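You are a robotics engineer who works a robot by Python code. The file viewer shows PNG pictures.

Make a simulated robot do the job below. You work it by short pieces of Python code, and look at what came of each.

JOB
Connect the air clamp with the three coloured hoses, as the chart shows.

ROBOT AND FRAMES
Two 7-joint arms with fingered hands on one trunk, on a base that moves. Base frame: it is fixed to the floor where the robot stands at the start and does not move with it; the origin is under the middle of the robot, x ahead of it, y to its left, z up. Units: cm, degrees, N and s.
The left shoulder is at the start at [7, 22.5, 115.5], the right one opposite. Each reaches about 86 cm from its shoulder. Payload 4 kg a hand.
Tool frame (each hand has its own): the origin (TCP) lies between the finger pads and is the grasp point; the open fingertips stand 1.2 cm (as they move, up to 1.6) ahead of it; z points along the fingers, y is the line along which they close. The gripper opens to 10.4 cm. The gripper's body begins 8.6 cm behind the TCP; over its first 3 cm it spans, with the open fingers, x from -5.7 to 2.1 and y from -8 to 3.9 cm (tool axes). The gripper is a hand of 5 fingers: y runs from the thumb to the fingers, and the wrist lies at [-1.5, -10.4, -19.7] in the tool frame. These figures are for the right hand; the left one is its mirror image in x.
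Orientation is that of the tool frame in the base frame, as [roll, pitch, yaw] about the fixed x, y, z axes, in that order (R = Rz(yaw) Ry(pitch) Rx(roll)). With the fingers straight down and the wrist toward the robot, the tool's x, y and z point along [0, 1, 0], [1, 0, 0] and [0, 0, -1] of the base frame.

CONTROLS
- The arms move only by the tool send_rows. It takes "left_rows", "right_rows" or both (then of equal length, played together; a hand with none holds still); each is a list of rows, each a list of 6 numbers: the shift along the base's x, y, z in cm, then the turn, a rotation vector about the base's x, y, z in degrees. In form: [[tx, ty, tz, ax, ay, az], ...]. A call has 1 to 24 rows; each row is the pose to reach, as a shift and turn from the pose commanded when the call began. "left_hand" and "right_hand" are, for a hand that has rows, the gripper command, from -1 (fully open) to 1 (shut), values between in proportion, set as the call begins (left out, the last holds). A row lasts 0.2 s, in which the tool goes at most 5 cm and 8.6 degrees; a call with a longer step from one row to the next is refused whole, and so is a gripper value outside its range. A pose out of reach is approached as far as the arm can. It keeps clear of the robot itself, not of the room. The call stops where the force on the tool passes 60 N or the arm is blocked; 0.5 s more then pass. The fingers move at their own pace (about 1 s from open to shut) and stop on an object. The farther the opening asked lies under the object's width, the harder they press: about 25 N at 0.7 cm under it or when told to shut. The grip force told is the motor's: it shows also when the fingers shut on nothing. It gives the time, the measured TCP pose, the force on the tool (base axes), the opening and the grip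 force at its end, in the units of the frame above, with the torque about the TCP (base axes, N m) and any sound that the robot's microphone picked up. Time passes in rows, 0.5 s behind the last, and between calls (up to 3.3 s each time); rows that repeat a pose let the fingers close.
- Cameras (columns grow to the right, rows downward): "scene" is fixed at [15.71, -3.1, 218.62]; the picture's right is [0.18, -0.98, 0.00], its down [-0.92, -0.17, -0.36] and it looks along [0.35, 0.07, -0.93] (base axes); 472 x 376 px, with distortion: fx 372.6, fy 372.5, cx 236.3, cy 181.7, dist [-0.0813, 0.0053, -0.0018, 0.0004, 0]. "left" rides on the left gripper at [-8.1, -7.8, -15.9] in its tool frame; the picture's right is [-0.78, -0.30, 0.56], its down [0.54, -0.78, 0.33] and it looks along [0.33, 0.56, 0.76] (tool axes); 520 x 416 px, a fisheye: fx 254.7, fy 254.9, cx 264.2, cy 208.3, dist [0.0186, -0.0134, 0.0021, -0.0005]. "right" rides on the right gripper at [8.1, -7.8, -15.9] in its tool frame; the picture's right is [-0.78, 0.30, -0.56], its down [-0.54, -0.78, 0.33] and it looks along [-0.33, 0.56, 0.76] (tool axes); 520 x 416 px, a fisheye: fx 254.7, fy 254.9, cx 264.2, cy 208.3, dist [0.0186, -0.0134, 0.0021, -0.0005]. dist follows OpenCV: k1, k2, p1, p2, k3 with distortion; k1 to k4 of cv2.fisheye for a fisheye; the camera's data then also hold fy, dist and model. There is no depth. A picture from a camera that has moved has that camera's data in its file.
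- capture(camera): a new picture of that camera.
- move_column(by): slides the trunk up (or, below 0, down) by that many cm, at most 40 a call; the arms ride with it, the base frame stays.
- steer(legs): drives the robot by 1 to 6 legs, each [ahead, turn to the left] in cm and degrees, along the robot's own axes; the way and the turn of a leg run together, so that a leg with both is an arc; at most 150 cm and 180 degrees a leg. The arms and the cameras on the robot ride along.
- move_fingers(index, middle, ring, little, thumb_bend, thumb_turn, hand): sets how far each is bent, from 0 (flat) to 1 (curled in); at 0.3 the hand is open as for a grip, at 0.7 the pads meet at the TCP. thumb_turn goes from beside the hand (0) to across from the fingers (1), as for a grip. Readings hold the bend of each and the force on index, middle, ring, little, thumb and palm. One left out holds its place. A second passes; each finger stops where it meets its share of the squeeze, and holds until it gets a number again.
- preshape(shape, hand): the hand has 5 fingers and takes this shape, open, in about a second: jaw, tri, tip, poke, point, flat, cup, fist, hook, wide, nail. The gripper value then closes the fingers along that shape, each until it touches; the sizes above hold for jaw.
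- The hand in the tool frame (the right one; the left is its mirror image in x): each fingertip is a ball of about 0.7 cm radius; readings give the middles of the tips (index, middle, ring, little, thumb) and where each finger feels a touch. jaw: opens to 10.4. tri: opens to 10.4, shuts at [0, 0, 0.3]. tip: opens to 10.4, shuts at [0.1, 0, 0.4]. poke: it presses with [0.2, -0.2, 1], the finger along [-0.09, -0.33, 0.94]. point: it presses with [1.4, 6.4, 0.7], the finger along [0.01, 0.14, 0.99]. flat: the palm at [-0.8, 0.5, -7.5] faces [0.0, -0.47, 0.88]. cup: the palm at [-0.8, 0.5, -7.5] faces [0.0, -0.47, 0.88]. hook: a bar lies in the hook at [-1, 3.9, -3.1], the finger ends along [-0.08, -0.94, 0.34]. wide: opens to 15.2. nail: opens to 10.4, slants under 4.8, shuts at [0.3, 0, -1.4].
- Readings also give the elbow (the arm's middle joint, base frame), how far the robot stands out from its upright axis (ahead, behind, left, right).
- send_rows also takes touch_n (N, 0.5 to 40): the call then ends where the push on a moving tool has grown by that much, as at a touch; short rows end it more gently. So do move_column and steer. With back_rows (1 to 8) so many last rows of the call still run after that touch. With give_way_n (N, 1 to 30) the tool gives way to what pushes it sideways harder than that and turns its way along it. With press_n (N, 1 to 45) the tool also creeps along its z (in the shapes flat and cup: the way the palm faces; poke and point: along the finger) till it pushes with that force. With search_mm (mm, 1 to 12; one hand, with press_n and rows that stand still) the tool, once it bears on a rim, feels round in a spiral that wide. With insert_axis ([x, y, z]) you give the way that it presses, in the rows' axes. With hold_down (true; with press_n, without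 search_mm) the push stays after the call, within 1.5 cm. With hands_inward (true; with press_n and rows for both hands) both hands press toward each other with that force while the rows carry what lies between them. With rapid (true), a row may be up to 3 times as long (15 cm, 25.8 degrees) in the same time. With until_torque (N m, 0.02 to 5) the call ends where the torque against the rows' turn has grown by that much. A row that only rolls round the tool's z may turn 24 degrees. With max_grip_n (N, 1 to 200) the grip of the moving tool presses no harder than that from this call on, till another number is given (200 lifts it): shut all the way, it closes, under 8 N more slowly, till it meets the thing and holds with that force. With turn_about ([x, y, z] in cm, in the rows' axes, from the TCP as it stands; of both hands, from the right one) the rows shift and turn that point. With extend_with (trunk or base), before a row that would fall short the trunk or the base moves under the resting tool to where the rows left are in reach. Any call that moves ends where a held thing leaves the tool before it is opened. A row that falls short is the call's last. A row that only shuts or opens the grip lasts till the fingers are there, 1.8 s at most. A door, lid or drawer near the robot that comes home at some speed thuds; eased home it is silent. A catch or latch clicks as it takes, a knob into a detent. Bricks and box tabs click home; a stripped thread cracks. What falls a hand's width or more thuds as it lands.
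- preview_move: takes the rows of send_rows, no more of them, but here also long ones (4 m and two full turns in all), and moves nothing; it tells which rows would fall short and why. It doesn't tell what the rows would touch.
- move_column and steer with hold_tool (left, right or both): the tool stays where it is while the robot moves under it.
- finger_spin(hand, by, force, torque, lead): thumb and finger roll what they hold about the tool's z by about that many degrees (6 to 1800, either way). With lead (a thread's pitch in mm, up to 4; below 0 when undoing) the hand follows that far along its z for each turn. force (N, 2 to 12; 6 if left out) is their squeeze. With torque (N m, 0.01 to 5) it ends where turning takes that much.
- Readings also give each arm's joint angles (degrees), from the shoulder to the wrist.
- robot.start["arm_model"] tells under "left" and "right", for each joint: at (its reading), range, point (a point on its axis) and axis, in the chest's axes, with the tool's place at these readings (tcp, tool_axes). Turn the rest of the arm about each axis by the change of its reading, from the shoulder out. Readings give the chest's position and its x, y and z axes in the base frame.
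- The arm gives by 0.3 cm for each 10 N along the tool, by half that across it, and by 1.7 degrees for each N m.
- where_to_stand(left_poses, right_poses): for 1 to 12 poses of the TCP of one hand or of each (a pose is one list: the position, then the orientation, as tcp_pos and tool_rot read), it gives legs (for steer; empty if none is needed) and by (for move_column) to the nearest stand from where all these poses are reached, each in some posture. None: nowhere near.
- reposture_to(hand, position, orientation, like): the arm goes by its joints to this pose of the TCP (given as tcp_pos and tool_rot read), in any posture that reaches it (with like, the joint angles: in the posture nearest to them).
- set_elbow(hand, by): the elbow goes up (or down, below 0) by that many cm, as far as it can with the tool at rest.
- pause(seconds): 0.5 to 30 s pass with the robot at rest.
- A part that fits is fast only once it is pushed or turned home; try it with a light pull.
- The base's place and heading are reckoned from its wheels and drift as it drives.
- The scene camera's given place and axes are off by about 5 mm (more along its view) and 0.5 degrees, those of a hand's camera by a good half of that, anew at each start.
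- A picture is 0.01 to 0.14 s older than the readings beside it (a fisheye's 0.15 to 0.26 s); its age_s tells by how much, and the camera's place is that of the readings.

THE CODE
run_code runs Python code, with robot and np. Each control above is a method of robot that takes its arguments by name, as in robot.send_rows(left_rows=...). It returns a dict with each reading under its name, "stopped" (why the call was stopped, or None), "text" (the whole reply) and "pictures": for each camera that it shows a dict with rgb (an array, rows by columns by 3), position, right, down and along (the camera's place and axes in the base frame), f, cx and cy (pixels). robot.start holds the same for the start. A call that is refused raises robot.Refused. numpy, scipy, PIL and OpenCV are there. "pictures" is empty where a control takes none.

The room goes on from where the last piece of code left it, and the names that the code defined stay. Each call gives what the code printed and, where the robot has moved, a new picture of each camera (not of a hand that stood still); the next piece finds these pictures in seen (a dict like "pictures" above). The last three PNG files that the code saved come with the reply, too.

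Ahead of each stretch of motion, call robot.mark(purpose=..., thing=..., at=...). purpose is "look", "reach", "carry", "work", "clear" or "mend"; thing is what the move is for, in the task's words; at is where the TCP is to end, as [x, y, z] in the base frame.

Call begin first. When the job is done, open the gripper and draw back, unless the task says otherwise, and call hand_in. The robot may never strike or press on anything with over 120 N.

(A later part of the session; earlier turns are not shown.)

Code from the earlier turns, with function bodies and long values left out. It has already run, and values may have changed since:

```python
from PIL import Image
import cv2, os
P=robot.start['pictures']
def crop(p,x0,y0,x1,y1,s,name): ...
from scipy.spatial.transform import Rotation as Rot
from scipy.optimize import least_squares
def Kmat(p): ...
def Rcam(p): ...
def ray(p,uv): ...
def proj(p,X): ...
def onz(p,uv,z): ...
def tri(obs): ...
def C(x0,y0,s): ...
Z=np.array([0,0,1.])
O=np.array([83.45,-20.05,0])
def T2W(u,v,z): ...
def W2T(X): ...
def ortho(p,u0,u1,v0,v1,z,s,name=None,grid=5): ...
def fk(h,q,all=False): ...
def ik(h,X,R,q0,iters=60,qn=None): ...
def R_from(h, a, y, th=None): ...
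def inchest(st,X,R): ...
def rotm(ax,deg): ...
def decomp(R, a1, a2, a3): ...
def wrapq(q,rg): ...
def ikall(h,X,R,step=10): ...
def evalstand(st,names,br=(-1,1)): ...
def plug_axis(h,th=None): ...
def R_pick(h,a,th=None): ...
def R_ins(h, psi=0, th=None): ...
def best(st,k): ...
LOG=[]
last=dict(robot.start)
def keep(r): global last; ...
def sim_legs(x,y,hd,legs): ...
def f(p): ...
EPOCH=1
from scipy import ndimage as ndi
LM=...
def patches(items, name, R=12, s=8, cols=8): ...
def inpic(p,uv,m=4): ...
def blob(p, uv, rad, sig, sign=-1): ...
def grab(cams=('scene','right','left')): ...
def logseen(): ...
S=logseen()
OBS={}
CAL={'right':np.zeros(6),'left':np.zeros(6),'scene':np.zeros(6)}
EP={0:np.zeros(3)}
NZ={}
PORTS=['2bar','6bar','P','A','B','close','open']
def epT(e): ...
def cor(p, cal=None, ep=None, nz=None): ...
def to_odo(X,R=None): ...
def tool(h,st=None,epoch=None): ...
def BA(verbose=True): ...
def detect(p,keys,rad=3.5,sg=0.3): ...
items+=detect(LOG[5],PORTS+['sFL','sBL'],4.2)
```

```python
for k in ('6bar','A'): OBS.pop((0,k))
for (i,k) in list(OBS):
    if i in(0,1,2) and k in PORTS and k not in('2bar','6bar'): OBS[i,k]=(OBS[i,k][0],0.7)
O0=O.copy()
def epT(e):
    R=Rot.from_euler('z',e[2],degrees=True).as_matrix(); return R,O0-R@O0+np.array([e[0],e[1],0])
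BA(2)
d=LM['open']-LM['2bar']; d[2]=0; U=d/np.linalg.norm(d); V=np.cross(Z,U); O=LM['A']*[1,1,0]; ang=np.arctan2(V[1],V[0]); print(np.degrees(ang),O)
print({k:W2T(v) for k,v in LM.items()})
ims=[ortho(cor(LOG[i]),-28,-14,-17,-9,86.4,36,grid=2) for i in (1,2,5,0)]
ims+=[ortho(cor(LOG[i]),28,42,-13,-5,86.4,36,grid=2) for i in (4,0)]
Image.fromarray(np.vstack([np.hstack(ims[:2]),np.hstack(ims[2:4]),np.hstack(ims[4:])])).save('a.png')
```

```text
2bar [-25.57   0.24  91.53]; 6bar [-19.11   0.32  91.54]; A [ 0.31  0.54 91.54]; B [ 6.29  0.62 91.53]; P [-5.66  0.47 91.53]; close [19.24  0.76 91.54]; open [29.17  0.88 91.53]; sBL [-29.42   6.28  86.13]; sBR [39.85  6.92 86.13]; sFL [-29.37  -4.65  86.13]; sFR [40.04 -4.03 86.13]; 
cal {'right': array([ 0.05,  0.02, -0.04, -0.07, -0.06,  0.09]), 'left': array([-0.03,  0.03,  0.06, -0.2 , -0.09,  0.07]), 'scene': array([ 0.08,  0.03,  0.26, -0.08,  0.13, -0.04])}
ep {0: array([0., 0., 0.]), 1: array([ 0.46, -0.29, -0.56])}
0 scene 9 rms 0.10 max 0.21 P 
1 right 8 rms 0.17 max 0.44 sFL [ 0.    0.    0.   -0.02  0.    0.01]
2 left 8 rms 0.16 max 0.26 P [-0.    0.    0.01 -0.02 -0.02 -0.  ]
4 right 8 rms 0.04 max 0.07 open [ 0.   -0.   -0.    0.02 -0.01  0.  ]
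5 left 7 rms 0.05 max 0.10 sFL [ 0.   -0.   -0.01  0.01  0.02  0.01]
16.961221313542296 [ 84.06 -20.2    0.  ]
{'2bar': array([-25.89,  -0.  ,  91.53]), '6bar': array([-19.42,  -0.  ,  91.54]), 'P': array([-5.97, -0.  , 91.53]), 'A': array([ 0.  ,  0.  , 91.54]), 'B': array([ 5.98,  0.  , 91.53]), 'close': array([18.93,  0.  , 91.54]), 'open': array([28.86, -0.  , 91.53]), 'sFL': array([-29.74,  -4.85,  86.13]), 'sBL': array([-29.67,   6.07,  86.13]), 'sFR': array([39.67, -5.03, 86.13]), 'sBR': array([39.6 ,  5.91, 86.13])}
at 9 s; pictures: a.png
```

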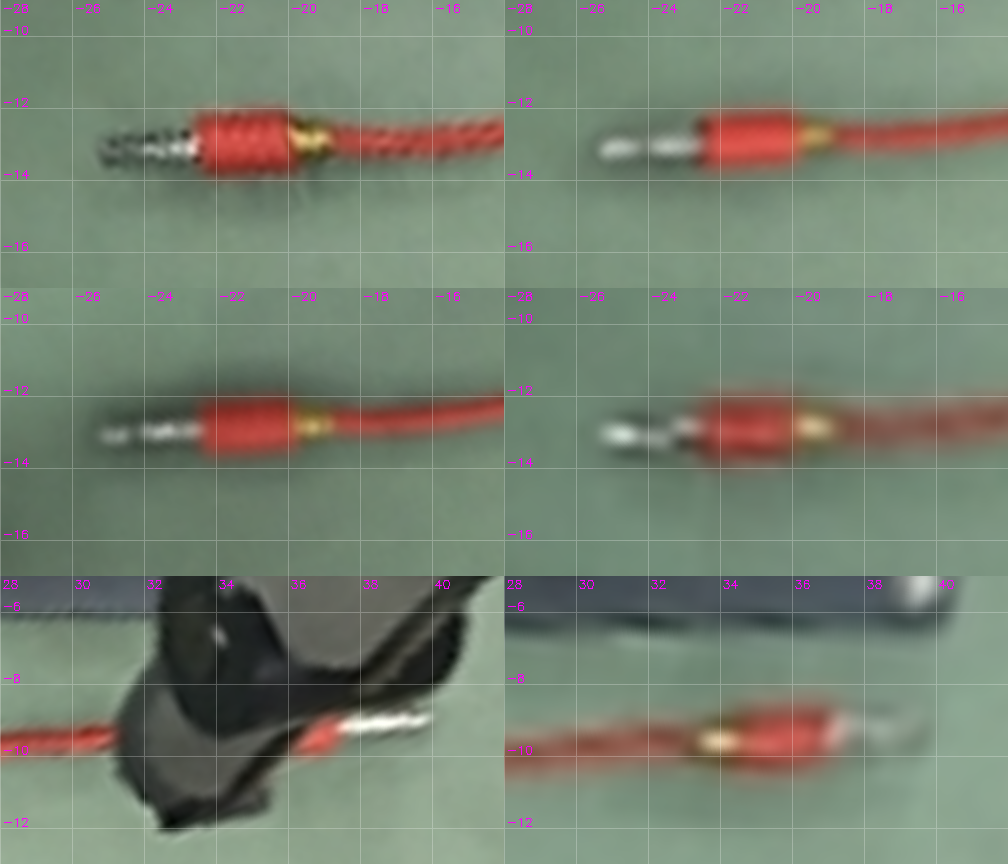

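```python
from scipy.interpolate import CubicSpline, PchipInterpolator
from scipy.spatial.transform import RotationSpline, Slerp
TBL=85.5
def Rz(d): return Rot.from_euler('z',d,degrees=True).as_matrix()
def spheres(h,X,R,gap=3.5):
    g=gap/2+0.7
    S_=np.array([[0,g,.3,.75],[0.2,g+1.2,-1.2,.9],[0.5,4.3+gap*.15,-3,1.1],[.8,2.8,-6.5,1.6],[-1,2.8,-2.2,1.1],[-2.9,2.8,-2.4,1.1],[-4.7,2.3,-3.3,1.1],
      [0,-g,.2,.75],[0,-3-gap*.25,-2.8,1.2],[0,-4.3,-7,2.3],[-1.7,.3,-9,3.8],[-1.5,-3.5,-12,4.3],[-1.5,-6.5,-14.5,4.8],[-1.5,-10.4,-19.7,5.8],[8.4,-8.3,-16.6,2.8],[4.5,-8,-16.5,1.5]])
    if h=='left': S_[:,0]*=-1
    return X+S_[:,:3]@R.T,S_[:,3]
BOX={'table':([-120,-29,0],[90,30,TBL]),'plate':([-31,-6.2,0],[41,7.3,86.1]),'supply':([-28.7,-3.7,0],[-16.7,2,90.4]),'valve':([-9,-3.7,0],[12,2,90.4]),'cyl':([15.5,-3.7,0],[38,2,90.4]),'tray':([-60,-23,0],[-44,-10.5,88.5]),'fix':([-88,-21,0],[-63,-7,99])}
def clear(h,X,R,gap=3.5):
    c,r=spheres(h,X,R,gap); t=W2T(c); out={}
    for k,(lo,hi) in BOX.items():
        d=np.linalg.norm(t-np.clip(t,lo,hi),axis=1)-r; out[k]=(round(d.min(),1),int(d.argmin()))
    d=((9.5+(t[:,2]-TBL)*0.56)-t[:,1])*0.87-r; out['chart']=(round(d.min(),1),int(d.argmin()))
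    return {k:v for k,v in out.items() if v[0]<6}
def hh(XL,RL,XR,RR):
    a_,ra=spheres('left',XL,RL); b_,rb=spheres('right',XR,RR)
    return (np.linalg.norm(a_[:,None]-b_[None],axis=2)-ra[:,None]-rb[None]).min()
def fakecam(h,X,R):
    p=dict(P[h]); s=1 if h=='right' else -1
    Rc=np.array([[-.78,.30*s,-.56*s],[-.54*s,-.78,.33],[-.33*s,.56,.76]]).T
    p.update(position=X+R@np.array([8.1*s,-7.8,-15.9]),right=R@Rc[:,0],down=R@Rc[:,1],along=R@Rc[:,2]); return p
def chest():
    Re,te=epT(EP.get(EPOCH,np.zeros(3))); return Re@np.array(last['chest position'])+te,Re@np.array(last['chest axes']).T
def armsol(h,X,R,ch=None):
    c,Rb=chest() if ch is None else ch
    ss=[s for s in ikall(h,Rb.T@(X-c),Rb.T@R,10) if s[1][5]<0 and (Rb@s[2]+c)[2]>100]
    if not ss: return None
    mg,q,E,W=max(ss,key=lambda s:s[0]); return int(mg),q.round(),W2T(Rb@E+c).round(),W2T(Rb@W+c).round()
print(W2T(chest()[0]),W2T(tool('left')[0]),W2T(tool('right')[0]))
port=LM['6bar']; plug=T2W(-21.1,-12.85,86.3)
RRi=R_ins('right',0); XRi=port+Z*4.5
for pitch in (20,35,50):
  for yaw in (-20,-35,-50):
    R=Rz(yaw)@rotm(U,pitch)@R_pick('left',U)
    cam=T2W(-46,-11,105); X=cam-R@np.array([-8.1,-7.8,-15.9]); p=fakecam('left',X,R)
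    print(pitch,yaw,W2T(X).round(),proj(p,port).round(),proj(p,plug).round(),clear('left',X,R,6),round(hh(X,R,XRi,RRi),1),round(hh(X,R,plug,R_pick('right',-U)),1),armsol('left',X,R))
```

```text
[ -9.47 -60.42 115.44] [-29.63  -4.45 120.12] [ 18.49  -6.97 116.39]
20 -20 [-43.   2.  91.] [447. 125.] [536. 213.] {'table': (np.float64(3.3), 7), 'fix': (np.float64(2.6), 13), 'chart': (np.float64(5.8), 0)} 18.4 19.2 (62, array([ 47.,  53., -42.,  77., 102., -45., -23.]), array([-60., -41., 102.]), array([-57., -10., 104.]))
20 -35 [-40.   1.  91.] [385. 125.] [486. 191.] {'table': (np.float64(3.3), 7), 'fix': (np.float64(3.1), 13), 'chart': (np.float64(5.9), 6)} 13.9 19.4 (50, array([ 53.,  50., -47.,  71., 113., -56., -39.]), array([-59., -39., 102.]), array([-56.,  -7., 104.]))
20 -50 [-37.  -1.  91.] [324. 135.] [432. 180.] {'table': (np.float64(3.3), 7), 'supply': (np.float64(5.1), 0), 'fix': (np.float64(4.4), 13)} 9.5 15.4 (44, array([ 58.,  46., -51.,  65., 120., -67., -50.]), array([-58., -36., 103.]), array([-55.,  -5., 104.]))
35 -20 [-42.   5.  95.] [470. 175.] [564. 251.] {'fix': (np.float64(2.3), 13), 'chart': (np.float64(5.9), 0)} 18.2 19.2 (45, array([ 47.,  53., -43.,  77., 118., -34., -40.]), array([-60., -41., 102.]), array([-57., -10., 104.]))
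35 -35 [-38.   4.  95.] [409. 182.] [513. 238.] {'fix': (np.float64(2.8), 13)} 13.5 19.4 (34, array([ 53.,  49., -47.,  70., 129., -48., -54.]), array([-59., -38., 102.]), array([-56.,  -7., 104.]))
35 -50 [-35.   1.  95.] [350. 196.] [459. 234.] {'fix': (np.float64(4.3), 13)} 8.5 15.9 (39, array([ 52.,  42., -39.,  64., 124., -66., -58.]), array([-56., -36., 100.]), array([-54.,  -5., 104.]))
50 -20 [-42.   7. 100.] [496. 224.] [593. 285.] {'fix': (np.float64(2.1), 13)} 18.1 19.2 (26, array([  88.,   58., -109.,   75., -138.,  -30., -120.]), array([-62., -38., 114.]), array([-56.,  -9., 103.]))
50 -35 [-37.   5. 100.] [436. 238.] [542. 281.] {'fix': (np.float64(2.8), 13)} 13.6 19.4 (23, array([  95.,   51., -123.,   69., -140.,  -47., -113.]), array([-60., -35., 117.]), array([-56.,  -7., 103.]))
50 -50 [-33.   3. 100.] [376. 256.] [488. 286.] {'fix': (np.float64(4.4), 13)} 9.0 16.8 (23, array([ 52.,  41., -40.,  63., 140., -62., -70.]), array([-56., -36., 100.]), array([-54.,  -4., 103.]))
at 9 s; pictures: none, as the robot has not moved
```

```python
def path(h,keys,n=None,vmax=3.6,wmax=7.0,ease=True):
    # dense smooth path from the present pose through keys [(X,R)], true frame
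    X0,R0=tool(h); Xs=np.array([X0]+[k[0] for k in keys]); Rs=Rot.from_matrix([R0]+[k[1] for k in keys])
    seg=np.maximum(np.linalg.norm(np.diff(Xs,axis=0),axis=1)/vmax,np.degrees((Rs[1:]*Rs[:-1].inv()).magnitude())/wmax)+1e-6
    t=np.concatenate([[0],np.cumsum(seg)])
    fx=PchipInterpolator(t,Xs) if len(t)>2 else (lambda s:Xs[0]+np.outer(s/t[-1],Xs[1]-Xs[0]))
    fr=Slerp(t,Rs)
    s=np.linspace(0,t[-1],400); x=fx(s); r=fr(s)
    cost=np.concatenate([[0],np.cumsum(np.maximum(np.linalg.norm(np.diff(x,axis=0),axis=1)/vmax,np.degrees((r[1:]*r[:-1].inv()).magnitude())/wmax)+1e-9)])
    return s,cost,fx,fr
def sample(pa,n):
    s,cost,fx,fr=pa
    w=np.ones(n)
    if n>=6: w[0]=.45; w[-1]=.35; w[-2]=.75; w[1]=.85
    elif n>=3: w[0]=.7; w[-1]=.6
    ss=np.clip(np.interp(np.cumsum(w)/w.sum()*cost[-1],cost,s),0,s[-1])
    return list(zip(fx(ss),fr(ss).as_matrix()))
def torows(h,poses):
    X0,R0=tool(h); Re,te=epT(EP.get(EPOCH,np.zeros(3)))
    return [list(map(float,np.concatenate([Re.T@(X-X0),Re.T@Rot.from_matrix(R@R0.T).as_rotvec(degrees=True)]))) for X,R in poses]
def plan(left=None,right=None,n=None,vmax=3.8,wmax=7.5,check=True):
    pas={h:path(h,k,vmax=vmax,wmax=wmax) for h,k in (('left',left),('right',right)) if k}
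    if n is None:
        c=max(p[1][-1] for p in pas.values()); n=int(min(24,max(2,np.ceil(c+(1.6 if c>4 else 0.7)))))
    ps={h:sample(p,n) for h,p in pas.items()}
    if check:
        for h in ps:
            m={}
            for X,R in ps[h]:
                for k,v in clear(h,X,R).items():
                    if k not in m or v[0]<m[k][0]: m[k]=(float(v[0]),v[1])
            print(h,'clear',m)
        L=ps.get('left',[tool('left')]*n); Rr=ps.get('right',[tool('right')]*n)
        print('n',n,'hand-hand',round(min(hh(*l,*r) for l,r in zip(L,Rr)),1))
    return {h+'_rows':torows(h,p) for h,p in ps.items()}
def gv(gap): return float(np.clip(1-gap/5.2,-1,1))
def show(r,hands=('left','right')):
    print('t',r['time_s'],'stopped:',r['stopped'])
    for h in hands:
        print(h,'T',W2T(tool(h)[0]),'F',r.get(h+'_ft_force'),'M',r.get(h+'_ft_torque'),'gap',r.get(h+'_finger_gap'),'grip',r.get(h+'_finger_force'),'ff',r.get(h+'_finger forces'),'\n   tips',r[h+'_fingertips'][0],r[h+'_fingertips'][4],'q',r[h+'_joint angles'],'elbow',W2T(r[h+'_elbow']).round())
    skip=('left_','right_','time_s','trunk travel','robot x','stands out','chest ','at ')
    for l in r['text'].split('\n'):
        if not l.startswith(skip): print('>>',l)
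PINCH=np.array([0,0,0.45])
aL=-(U*1+V*0.06); aL/=np.linalg.norm(aL)
Rg=R_pick('right',aL); Xg=plug-Rg@PINCH
RoL=Rz(-42)@rotm(U,25)@R_pick('left',U); XoL=T2W(-43,-12,107.5)-RoL@np.array([-8.1,-7.8,-15.9])
print(W2T(XoL),clear('left',XoL,RoL),hh(XoL,RoL,XRi,RRi),hh(XoL,RoL,Xg,Rg),proj(fakecam('left',XoL,RoL),np.array([port,plug])))
rows=plan(left=[(XoL,RoL)],right=[(Xg+Z*12+U*7,Rg),(Xg+Z*5,Rg)])
print(robot.preview_move(**rows)['text'])
```

```text
[-34.88   0.27  94.74] {} 8.456878210324755 15.179973444894108 [[352.73 178.91]
 [457.68 235.85]]
left clear {}
right clear {'supply': (5.0, 2), 'table': (5.2, 0)}
n 15 hand-hand 14.2
right hand would fall short: row 11, 12, 13, 14, 15 (row 11: joint 1, 2 at its end (1 is at the shoulder); short by 2.1 cm and 1.0 degrees; another posture of the arm reaches the last pose; with extend_with the robot looks for a place from which the rows are in reach)
left fingertips at the last pose, as now bent (base frame): [[77.9, 10.6, 97.2], [78.9, 11.8, 96.6], [79.8, 13.3, 96.4], [79.9, 15.6, 97.5], [68.6, 15.5, 92.1]]
right fingertips at the last pose, as now bent (base frame): [[70.4, -1.6, 91.6], [65.6, -6.1, 95.8], [65.9, -7.9, 96.1], [66.3, -9.2, 96.2], [59.4, -5.8, 91.6]]
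at 9 s; pictures: scene
```

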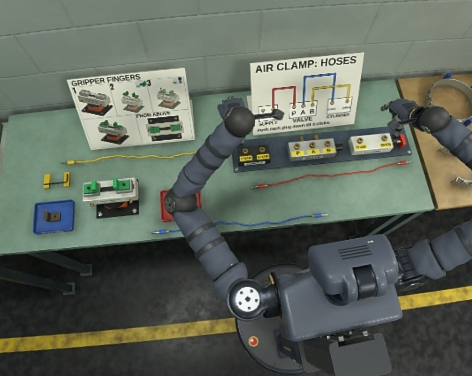

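```python
c_,Rb=chest()
Xp=Xg+Z*9
ss=[s for s in ikall('right',Rb.T@(Xp-c_),Rb.T@Rg,10) if s[1][5]<0 and s[0]>0]
for s in ss: print(int(s[0]),s[1].round(),W2T(Rb@s[2]+c_).round())
q1=max(ss,key=lambda s:s[0])[1]; q0=np.array(last['right_joint angles'])
for t in np.linspace(0,1,11):
    x,r_,pts,_=fk('right',q0+(q1-q0)*t,True); X=Rb@x+c_; R=Rb@r_
    print(round(t,1),W2T(X).round(),W2T(Rb@pts[3]+c_).round(),clear('right',X,R,10),round(hh(XoL,RoL,X,R),1))
print(armsol('right',XRi,RRi),armsol('right',Xg,Rg))
```

```text
24 [ 120.    9. -123.  114.   58.  -50.  131.] [ 15. -22. 132.]
29 [ 113.   13. -116.  114.   56.  -57.  125.] [ 17. -20. 128.]
29 [ 105.   16. -108.  114.   54.  -64.  120.] [ 18. -19. 124.]
29 [  97.   18. -100.  114.   51.  -71.  114.] [ 19. -19. 119.]
29 [ 88.  19. -91. 114.  47. -78. 108.] [ 20. -18. 114.]
29 [ 79.  18. -83. 114.  43. -84. 102.] [ 20. -19. 110.]
25 [ 71.  16. -74. 114.  39. -89.  96.] [ 19. -20. 105.]
20 [ 63.  14. -67. 114.  33. -95.  89.] [ 17. -21. 101.]
16 [ 56.  10. -59. 114.  28. -99.  81.] [ 15. -23.  97.]
12 [  49.    5.  -53.  114.   21. -102.   73.] [ 13. -26.  94.]
9 [  43.    0.  -46.  114.   14. -105.   65.] [ 10. -28.  91.]
8 [  37.   -6.  -41.  114.    6. -107.   56.] [  7. -31.  89.]
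8 [  32.  -12.  -36.  114.   -1. -107.   47.] [  3. -34.  88.]
4 [  27.  -19.  -31.  114.   -9. -106.   38.] [ -0. -37.  87.]
1 [ 143.  -14. -145.  114.   48.  -21.  167.] [  2. -32. 141.]
6 [ 138.   -8. -141.  114.   55.  -28.  154.] [  6. -29. 140.]
11 [ 133.   -1. -135.  114.   58.  -35.  145.] [  9. -26. 138.]
17 [ 127.    4. -129.  114.   58.  -43.  138.] [ 12. -24. 135.]
0.0 [ 18.  -7. 116.] [ 37. -44. 136.] {} 52.5
0.1 [ 26.  -8. 115.] [ 42. -48. 131.] {} 60.1
0.2 [ 29.  -8. 110.] [ 44. -49. 124.] {} 61.9
0.3 [ 27.  -7. 105.] [ 45. -48. 118.] {} 59.1
0.4 [ 21.  -5. 101.] [ 45. -45. 112.] {} 52.5
0.5 [12. -4. 99.] [ 42. -39. 109.] {} 43.2
0.6 [ 1. -4. 99.] [ 39. -33. 108.] {'valve': (np.float64(5.6), 6)} 33.2
0.7 [ -9.  -7. 100.] [ 34. -27. 110.] {} 23.8
0.8 [-16. -10.  99.] [ 28. -23. 114.] {} 17.9
0.9 [-20. -13.  98.] [ 22. -21. 120.] {} 15.0
1.0 [-21. -13.  96.] [ 16. -21. 127.] {'supply': (np.float64(5.4), 0)} 14.4
(37, array([  89.,   21., -109.,  106.,   -1.,  -49.,   23.]), array([ 21., -19., 114.]), array([ -9., -18., 104.])) (32, array([  91.,   15., -111.,  111.,   39.,  -65.,  122.]), array([ 18., -18., 116.]), array([-12., -23., 105.]))
at 9 s; pictures: none, as the robot has not moved
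```

```python
def rpy(R): return [float(v) for v in Rot.from_matrix(R).as_euler('xyz',degrees=True)]
def mark(purpose,thing,X): robot.mark(purpose=purpose,thing=thing,at=[round(float(v),1) for v in to_odo(X)])
mark('look','red hose plug and 6 BAR port',XoL)
keep(robot.preshape(shape='tip',hand='left'))
r=keep(robot.send_rows(**plan(left=[(XoL,RoL)]),left_hand=gv(3.6))); show(r,['left'])
Xp=Xg+Z*8
mark('reach','red hose, left plug',Xg)
x,R=to_odo(Xp,Rg)
r=keep(robot.reposture_to(hand='right',position=[float(v) for v in x],orientation=rpy(R),like=[92,18,-98,114,48,-73,112])); show(r)
```

```text
left clear {}
n 10 hand-hand 27.1
t 12.6 stopped: None
left T [-34.8    0.29  94.78] F [0.1, 0.5, -0.6] M [0.03, 0.01, -0.02] gap 3.53 grip 0.1 ff [0.1, 0.0, 0.0, 0.1, 0.0, 0.0] 
   tips [-0.04, 2.5, 0.48] [0.09, -2.57, 0.28] q [45.6, 39.9, -26.4, 76.2, 100.6, -67.0, -35.7] elbow [-54. -38.  99.]
>> left joints allow a turn about the tool's z of: [70.0, -200.0]
t 15.7 stopped: stopped (right hand): the force on the tool passed its limit at 65 N (the readings are from after the stop); the commanded pose is now the measured one
left T [-35.44   0.24  94.71] F [-0.8, 0.9, -0.2] M [-0.09, -0.02, 0.03] gap 3.53 grip 0.1 ff [0.1, 0.0, 0.0, 0.0, 0.1, 0.0] 
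   tips [-0.04, 2.5, 0.48] [0.09, -2.57, 0.28] q [45.5, 40.3, -26.0, 75.5, 101.1, -67.4, -36.4] elbow [-54. -38.  99.]
right T [ 3.13 -6.32 93.34] F [-0.4, -0.8, -0.5] M [0.12, 0.01, 0.01] gap 10.37 grip 0.1 ff [0.0, 0.1, 0.1, 0.1, 0.0, 0.0] 
   tips [-0.41, 6.12, 0.11] [-0.05, -5.95, 0.18] q [58.8, 53.0, -57.3, 114.3, 61.0, -77.5, 97.4] elbow [ 36. -32. 106.]
>> stops so far: 1, the hardest at 65 N
>> stopped (right hand): the force on the tool passed its limit at 65 N (the readings are from after the stop); the commanded pose is now the measured one
at 16 s; hardest force stop 65 N; pictures: scene, right, left
```

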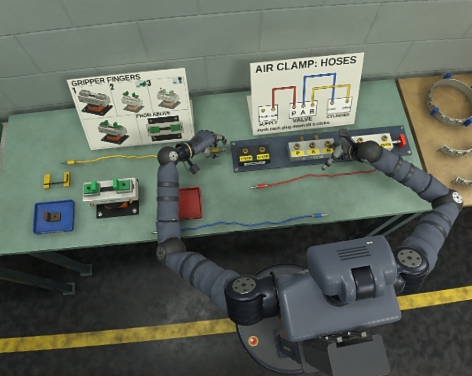

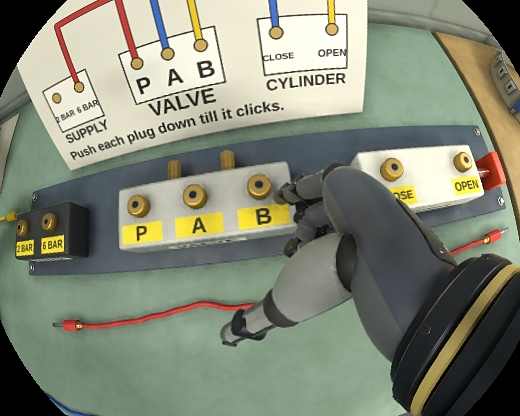

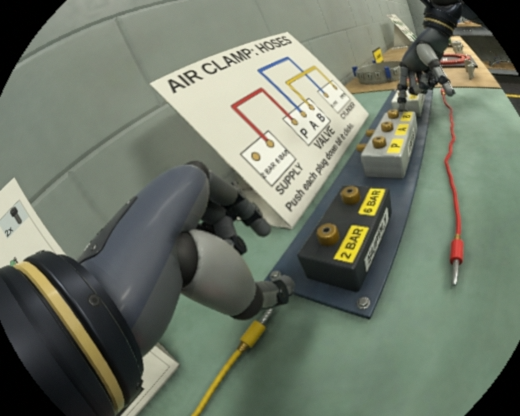

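```python
S=logseen()
print(r['text'])
X,R=tool('right'); print(W2T(X),np.array([U,V,Z])@R, W2T(X+np.array(last['right_fingertips'])@R.T))
print(clear('right',X,R,10.4))
crop(S['right'],180,130,400,300,5,'a.png')
crop(S['left'],340,0,500,200,5,'b.png')
EPOCH=2; EP[2]=EP[1].copy()
for p in S.values(): p['epoch']=2
items=detect(S['right'],PORTS+['sFL','sBL','sFR','sBR'],5)+detect(S['left'],['2bar','6bar','sFL'],5)
patches(items,'c.png',R=14,s=7,cols=7)
```

```text
time_s: 15.7
left_tcp_pos: [73.16, 13.96, 94.71]
left_tool_rot: [153.5, 18.1, 56.5]
left_ft_force: [-0.8, 0.9, -0.2]
left_ft_torque: [-0.09, -0.02, 0.03]
left_finger_gap: 3.53
left_finger_force: 0.1
left_shape: tip
left_bend: [0.56, 0.93, 0.95, 0.96, 0.57, 1.0]
left_finger forces: [0.1, 0.0, 0.0, 0.0, 0.1, 0.0]
left_fingertips: [[-0.04, 2.5, 0.48], [0.93, -0.34, -4.78], [2.5, -0.78, -5.5], [3.62, -0.73, -6.18], [0.09, -2.57, 0.28]]
left_joint angles: [45.5, 40.3, -26.0, 75.5, 101.1, -67.4, -36.4]
left_elbow: [32.31, 20.55, 98.94]
right_tcp_pos: [78.51, -24.8, 93.34]
right_tool_rot: [-155.9, -27.2, 71.2]
right_ft_force: [-0.4, -0.8, -0.5]
right_ft_torque: [0.12, 0.01, 0.01]
right_finger_gap: 10.37
right_finger_force: 0.1
right_shape: tip
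right_bend: [0.28, 0.93, 0.95, 0.96, 0.3, 0.97]
right_finger forces: [0.0, 0.1, 0.1, 0.1, 0.0, 0.0]
right_fingertips: [[-0.41, 6.12, 0.11], [-0.85, -0.28, -4.68], [-2.5, -0.7, -5.52], [-3.67, -0.84, -6.09], [-0.05, -5.95, 0.18]]
right_joint angles: [58.8, 53.0, -57.3, 114.3, 61.0, -77.5, 97.4]
right_elbow: [64.22, -64.29, 105.55]
trunk travel left (down, up): [-65.0, 29.0]
robot x, y, heading: [23.01, -29.65, 20.9]
stands out: [68.2, 27.0, 51.2, 55.1]
chest position: [22.68, -28.75, 115.56]
chest axes: [[0.9322, 0.362, 0.0029], [-0.362, 0.9322, -0.005], [-0.0045, 0.0036, 1.0]]
stops so far: 1, the hardest at 65 N
stopped (right hand): the force on the tool passed its limit at 65 N (the readings are from after the stop); the commanded pose is now the measured one
[ 3.13 -6.32 93.34] [[-0.72  0.39 -0.58]
 [ 0.53  0.85 -0.08]
 [ 0.46 -0.36 -0.81]] [[  5.75  -1.37  90.84]
 [  6.34  -6.63  96.85]
 [  7.84  -7.78  96.93]
 [  8.96  -8.47  96.91]
 [  0.74 -11.4   95.33]]
{'table': (np.float64(4.7), 0), 'plate': (np.float64(4.1), 0), 'valve': (np.float64(-0.2), 0)}
at 16 s; pictures: a.png, b.png, c.png
```

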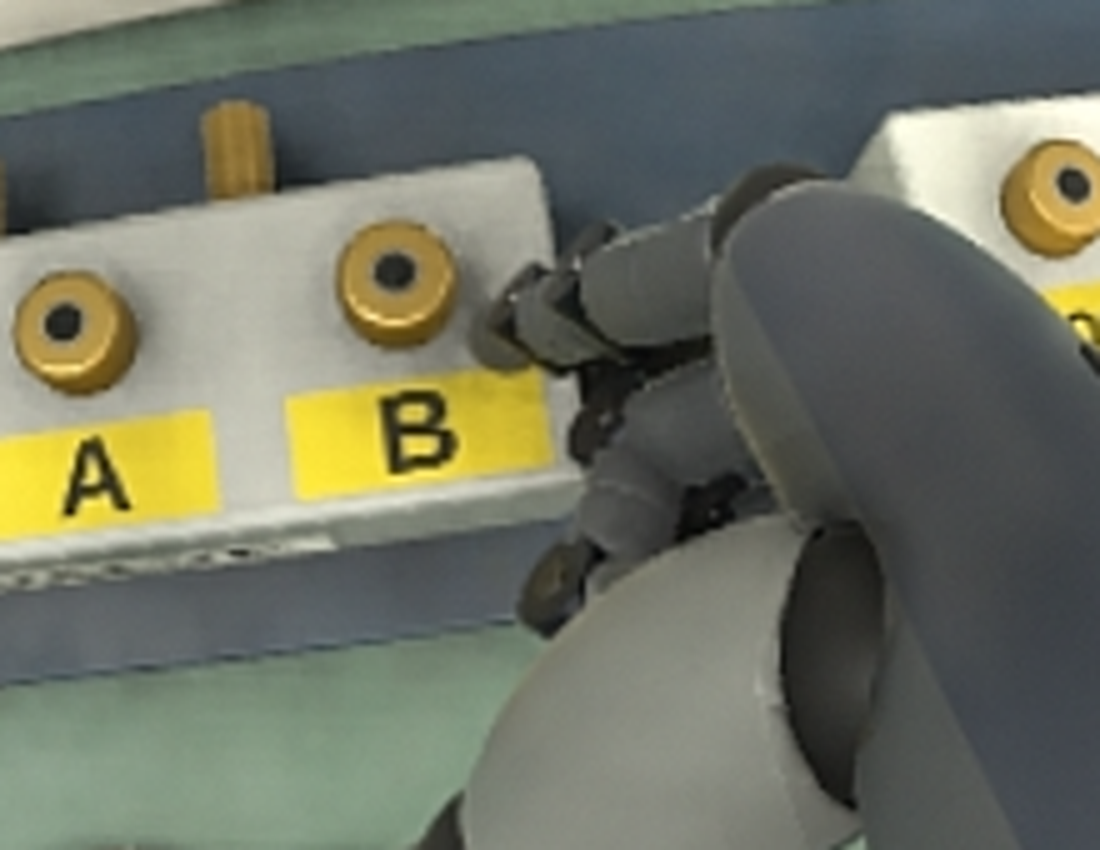

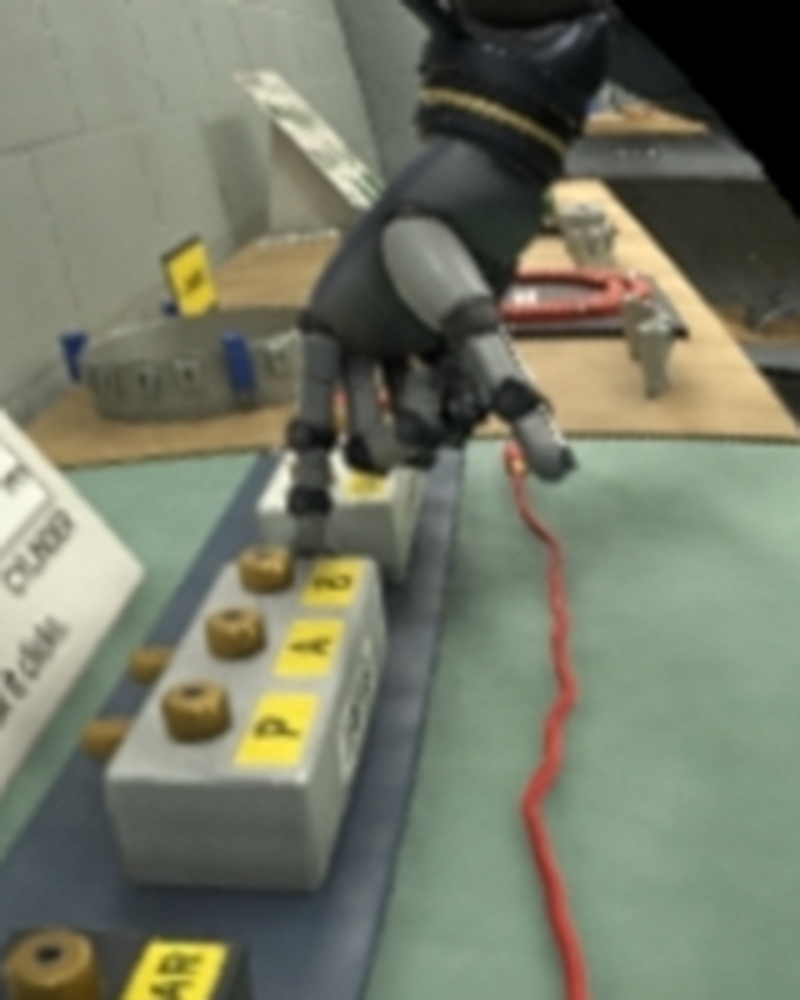

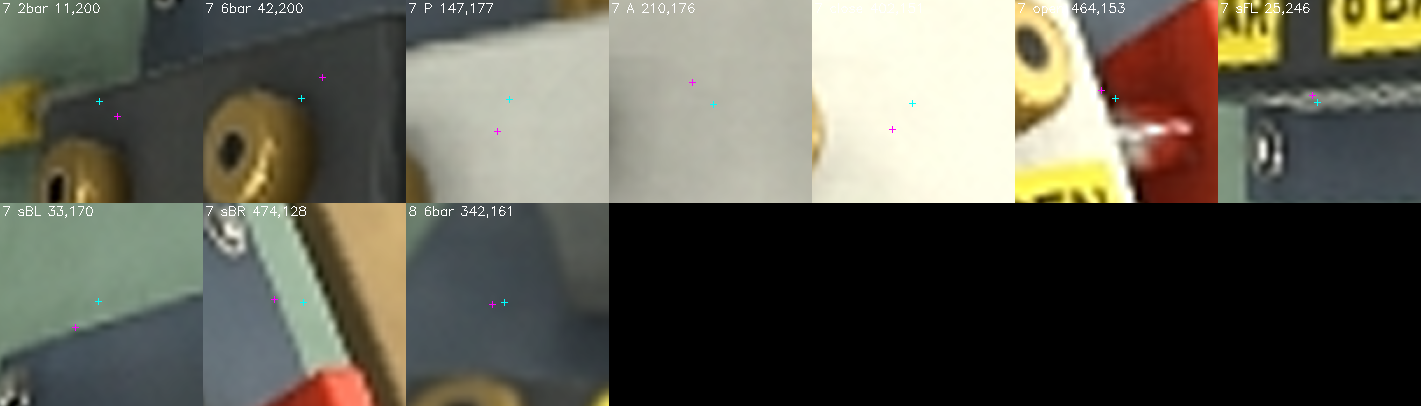

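```python
for key in [k for k in OBS if k[0] in (7,8)]: OBS.pop(key)
def seed(p,d,rad=3,sg=0.3):
    items=[]
    for k,uv in d.items():
        pxcm=p['f']/np.linalg.norm(LM[k]-cor(p)['position'])
        m,v=blob(p,uv,rad,max(0.8,0.2*pxcm),-1) if k in PORTS else blob(p,uv,rad,max(1.0,0.4*pxcm),1)
        if m is None: print('miss',k); continue
        OBS[p['id'],k]=(m,sg*(1 if k in PORTS else 3)); items.append((p,m,'%d %s'%(p['id'],k),[m,uv]))
    return items
items=seed(LOG[7],{'2bar':(19,227),'6bar':(46,221),'P':(134,204),'A':(192,194),'B':(258.5,184),'close':(394,166.5),'open':(466,159.5),'sFL':(32,268),'sBR':(477,132)})
items+=seed(LOG[8],{'2bar':(328,229.5),'6bar':(349.5,190.5),'P':(378.5,138.5),'A':(386.5,123),'sFL':(364,302)})
patches(items,'c.png',R=14,s=7,cols=7)
BA(2)
a0=LOG[0]['rgb'][30:200,220:430].astype(np.uint8); a1=LOG[6]['rgb'][30:200,220:430].astype(np.uint8)
b0=LOG[3]['rgb'][206:376,220:430].astype(np.uint8); b1=LOG[6]['rgb'][206:376,220:430].astype(np.uint8)
Image.fromarray(np.vstack([np.hstack([a0,a1,cv2.absdiff(a0,a1)]),np.hstack([b0,b1,cv2.absdiff(b0,b1)])])).resize((1575,850),Image.LANCZOS).save('a.png')
X,R=tool('right'); print(W2T(X), W2T(X+np.array(last['right_fingertips'])@R.T), W2T(chest()[0]))
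```

```text
miss sFL
miss sBR
2bar [-26.09   0.02  91.52]; 6bar [-19.66  -0.01  91.5 ]; A [-0.36 -0.13 91.56]; B [ 5.57 -0.15 91.52]; P [-6.28 -0.09 91.54]; close [18.38 -0.22 91.53]; open [28.16 -0.28 91.55]; sBL [-29.8    5.9   86.56]; sBR [38.7   5.39 86.56]; sFL [-29.84  -4.79  86.56]; sFR [38.73 -5.45 86.56]; 
cal {'right': array([ 0.07, -0.11,  0.6 , -0.1 , -0.87,  0.36]), 'left': array([ 0.21, -0.15,  0.12, -0.39, -0.44,  0.33]), 'scene': array([ 0.11,  0.01,  1.01, -0.06,  0.02,  0.19])}
ep {0: array([0., 0., 0.]), 1: array([ 0.33, -0.24, -0.73]), 2: array([ 1.17, -2.95, -2.39])}
0 scene 9 rms 0.20 max 0.63 sFL 
1 right 8 rms 0.50 max 1.47 open [ 0.02  0.   -0.01  0.02  0.09 -0.01]
2 left 8 rms 0.33 max 1.16 sFL [-0.01  0.01  0.01 -0.02 -0.03  0.01]
4 right 8 rms 0.21 max 0.36 sBL [-0.    0.   -0.   -0.01  0.05 -0.07]
5 left 7 rms 0.20 max 0.68 sFL [-0.   -0.   -0.    0.03  0.01  0.01]
7 right 7 rms 0.16 max 0.33 open [-0.01 -0.01  0.02 -0.01 -0.67  0.13]
8 left 5 rms 0.43 max 1.04 sFL [ 0.02 -0.01  0.   -0.03 -0.   -0.  ]
[ 5.69 -6.51 93.34] [[  8.46  -1.65  90.84]
 [  8.88  -6.92  96.85]
 [ 10.35  -8.12  96.93]
 [ 11.44  -8.85  96.91]
 [  3.14 -11.51  95.33]] [ -9.09 -60.5  115.56]
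at 16 s; pictures: c.png, a.png
```

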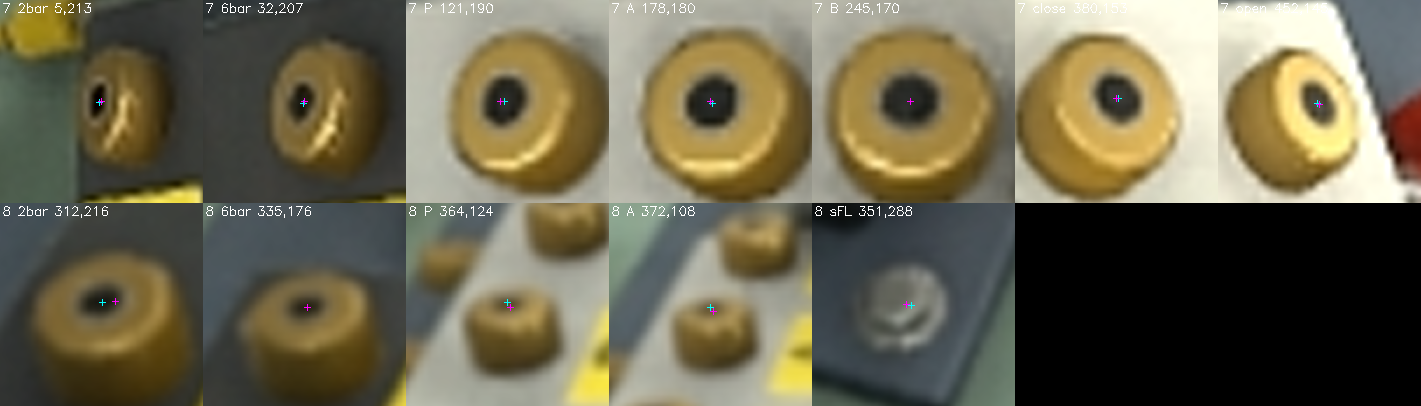

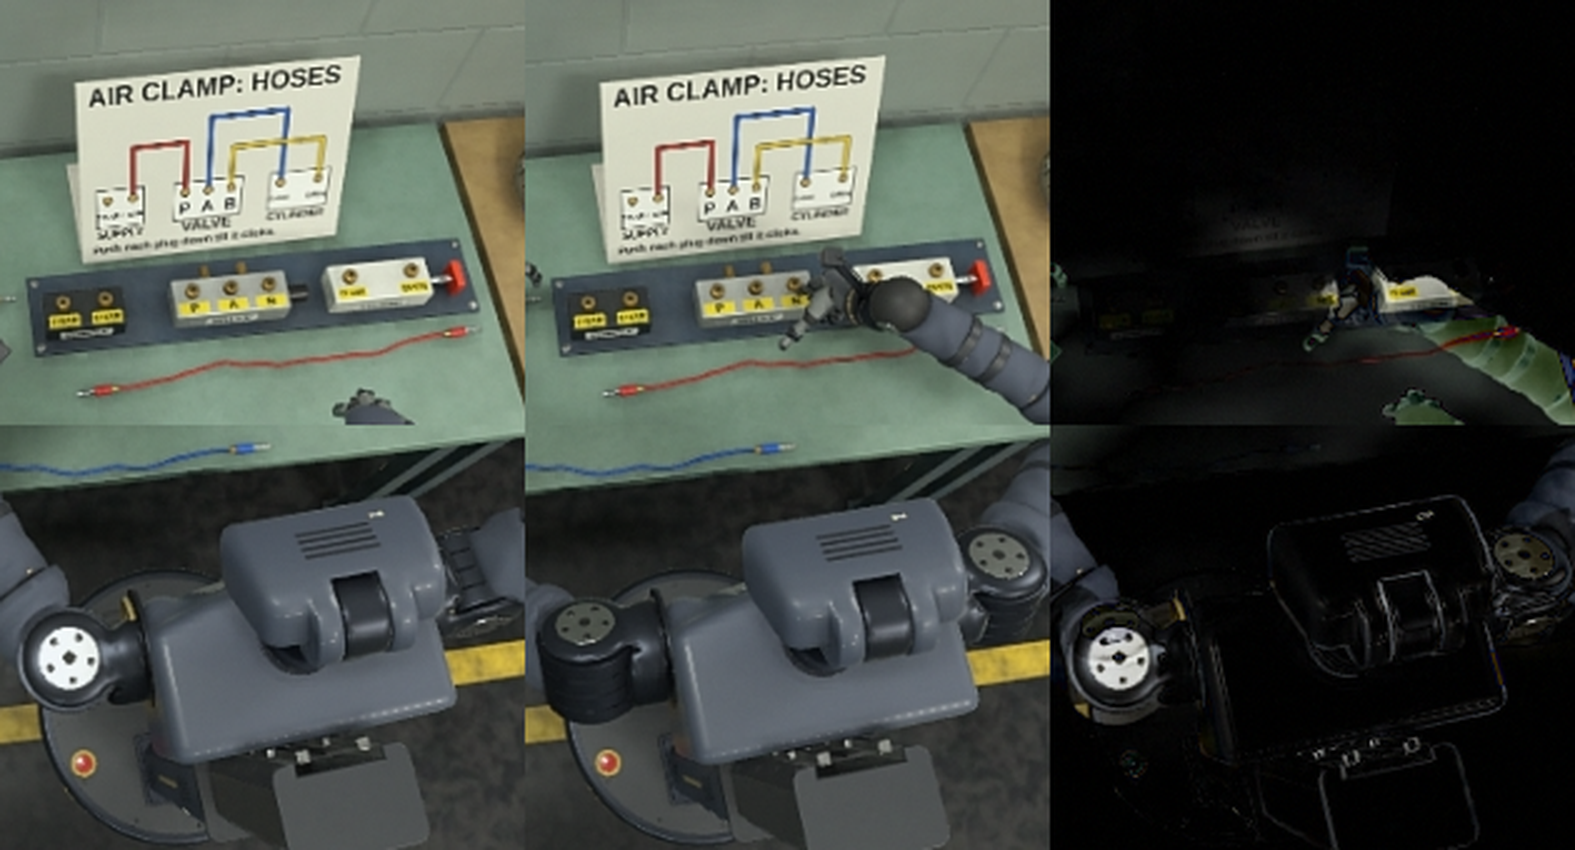

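```python
S=grab()
print({k:last[k] for k in ('time_s','robot x, y, heading','chest position','chest axes','right_tcp_pos','left_tcp_pos','right_ft_force','right_finger forces')})
for h,i in (('right',7),('left',8)):
    print(h,S[h]['position'],LOG[i]['position'],S[h]['along'],LOG[i]['along'])
Image.fromarray(np.vstack([np.hstack([S['right']['rgb'],LOG[7]['rgb']]),np.hstack([S['left']['rgb'],LOG[8]['rgb']])]).astype(np.uint8)).save('a.png')
```

```text
{'time_s': 15.7, 'robot x, y, heading': [23.01, -29.65, 20.9], 'chest position': [22.68, -28.75, 115.56], 'chest axes': [[0.9322, 0.362, 0.0029], [-0.362, 0.9322, -0.005], [-0.0045, 0.0036, 1.0]], 'right_tcp_pos': [78.51, -24.8, 93.34], 'left_tcp_pos': [73.16, 13.96, 94.71], 'right_ft_force': [-0.4, -0.8, -0.5], 'right_finger forces': [0.0, 0.1, 0.1, 0.1, 0.0, 0.0]}
right [ 77.51 -25.39 112.85] [ 77.51 -25.39 112.85] [ 0.23  0.06 -0.97] [ 0.23  0.06 -0.97]
left [ 58.88  18.08 107.47] [ 58.88  18.08 107.47] [ 0.8  -0.31 -0.52] [ 0.8  -0.31 -0.52]
at 16 s; pictures: a.png
```

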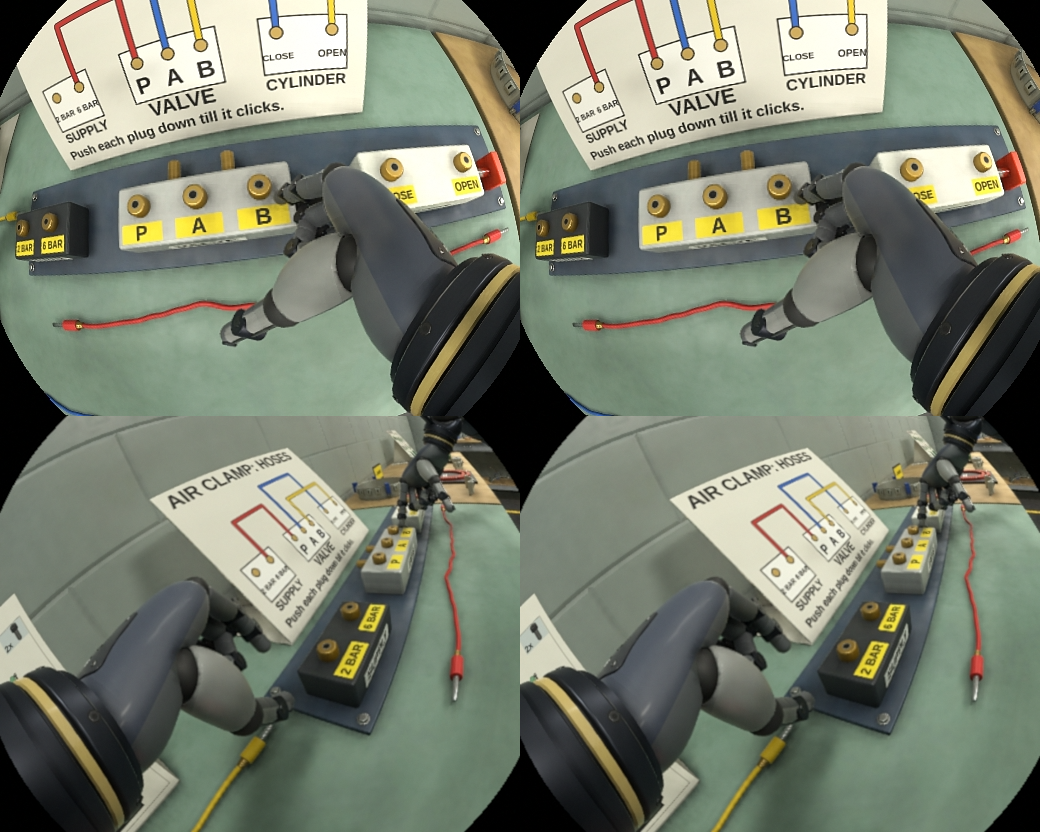

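```python
for key in [k for k in OBS if k[0] in (7,8)]: OBS.pop(key)
NZ.pop(7,None);NZ.pop(8,None)
BA(1); EP[2]=EP[1].copy()
X,R=tool('right')
Rm=Slerp([0,1],Rot.from_matrix([R,Rg]))(0.6).as_matrix()
rows=plan(right=[(X+Z*4.5-V*0.5,R),(T2W(-10,-12,98.5),Rm),(Xg+Z*7,Rg)],vmax=3.2)
pv=robot.preview_move(**rows)['text']; print(pv)
if 'fall short' not in pv:
    mark('mend','lift the finger off the valve, go on to the red plug',Xg+Z*7)
    r=keep(robot.send_rows(**rows,right_hand=gv(3.8))); show(r)
    print(last['robot x, y, heading'],last['chest position'],last['chest axes'])
```

```text
2bar [-25.89  -0.    91.53]; 6bar [-19.42  -0.    91.54]; A [-0.   -0.   91.54]; B [ 5.98  0.   91.53]; P [-5.97 -0.   91.53]; close [18.93  0.   91.54]; open [28.86 -0.   91.53]; sBL [-29.67   6.07  86.13]; sBR [39.6   5.91 86.13]; sFL [-29.74  -4.85  86.13]; sFR [39.67 -5.03 86.13]; 
cal {'right': array([ 0.05,  0.02, -0.04, -0.07, -0.06,  0.09]), 'left': array([-0.03,  0.03,  0.06, -0.2 , -0.09,  0.07]), 'scene': array([ 0.08,  0.03,  0.26, -0.08,  0.13, -0.04])}
ep {0: array([0., 0., 0.]), 1: array([ 0.46, -0.29, -0.56]), 2: array([ 1.17, -2.95, -2.39])}
1 right 8 rms 0.17 max 0.44 sFL [ 0.    0.    0.   -0.02  0.    0.01]
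2 left 8 rms 0.16 max 0.26 P [-0.    0.    0.01 -0.02 -0.02 -0.  ]
4 right 8 rms 0.04 max 0.07 open [ 0.   -0.   -0.    0.02 -0.01  0.  ]
5 left 7 rms 0.05 max 0.10 sFL [ 0.   -0.   -0.01  0.01  0.02  0.01]
right clear {'valve': (2.5, 0)}
n 12 hand-hand 14.6
every row is in reach
right fingertips at the last pose, as now bent (base frame): [[70.8, -1.4, 93.1], [66.0, -6.1, 97.5], [66.5, -7.9, 97.7], [67.0, -9.1, 97.8], [59.7, -6.2, 93.4]]
t 18.6 stopped: None
left T [-34.46   0.47  94.88] F [0.1, 0.8, -0.7] M [0.0, -0.01, -0.04] gap 3.53 grip 0.0 ff [0.0, 0.1, 0.0, 0.0, 0.1, 0.1] 
   tips [-0.04, 2.5, 0.48] [0.09, -2.57, 0.28] q [45.8, 40.0, -26.4, 76.2, 100.5, -67.1, -35.6] elbow [-54. -37.  99.]
right T [-20.93 -12.76  93.34] F [0.2, 0.1, 0.1] M [0.01, 0.02, -0.02] gap 3.88 grip 0.0 ff [0.1, 0.0, 0.0, 0.1, 0.0, 0.0] 
   tips [0.03, 2.64, 0.38] [-0.04, -2.67, 0.31] q [69.2, 17.9, -75.9, 112.3, 39.7, -82.6, 91.1] elbow [ 19. -22. 105.]
>> right joints allow a turn about the tool's z of: [100.0, -230.0]
>> stops so far: 1, the hardest at 65 N
[23.14, -29.21, 21.3] [23.11, -29.13, 115.38] [[0.9326, 0.3608, -0.0001], [-0.3608, 0.9326, -0.0001], [0.0001, 0.0002, 1.0]]
at 19 s; pictures: scene, right, left
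```

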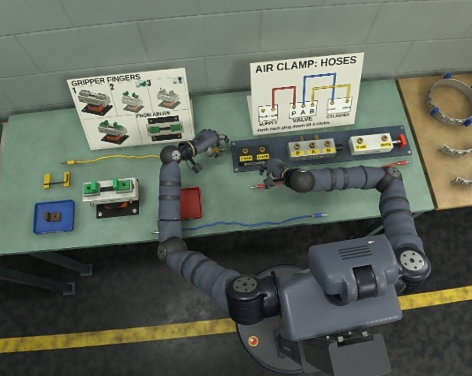

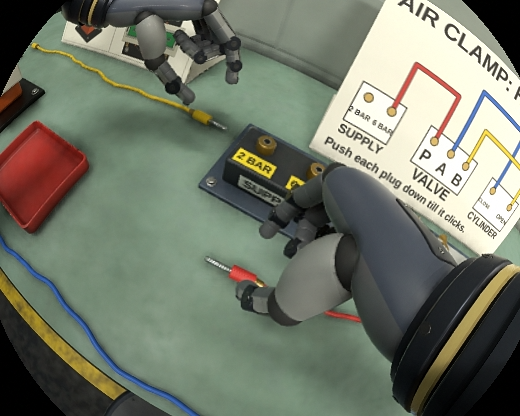

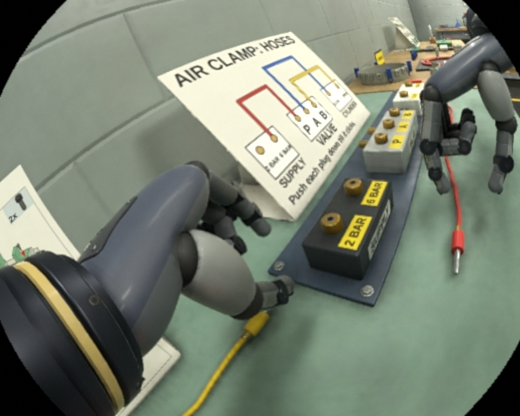

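```python
S0=logseen()
keep(robot.pause(seconds=1.0))
S=grab(('right','left'))
print(last['time_s'],[(h,S[h]['id'],np.abs(S[h]['rgb'].astype(int)-S0[h]['rgb']).mean().round(2)) for h in S])
items=detect(S['right'],['2bar','6bar','sFL'],6)+detect(S['left'],['2bar','6bar','P','A','sFL','sBL'],5)
patches(items,'c.png',R=14,s=7,cols=7)
crop(S['right'],190,200,330,330,8,'a.png')
crop(S['left'],410,150,520,290,7,'b.png')
```

```text
19.6 [('right', 15, np.float64(11.78)), ('left', 16, np.float64(10.52))]
at 20 s; pictures: scene, c.png, a.png, b.png
```

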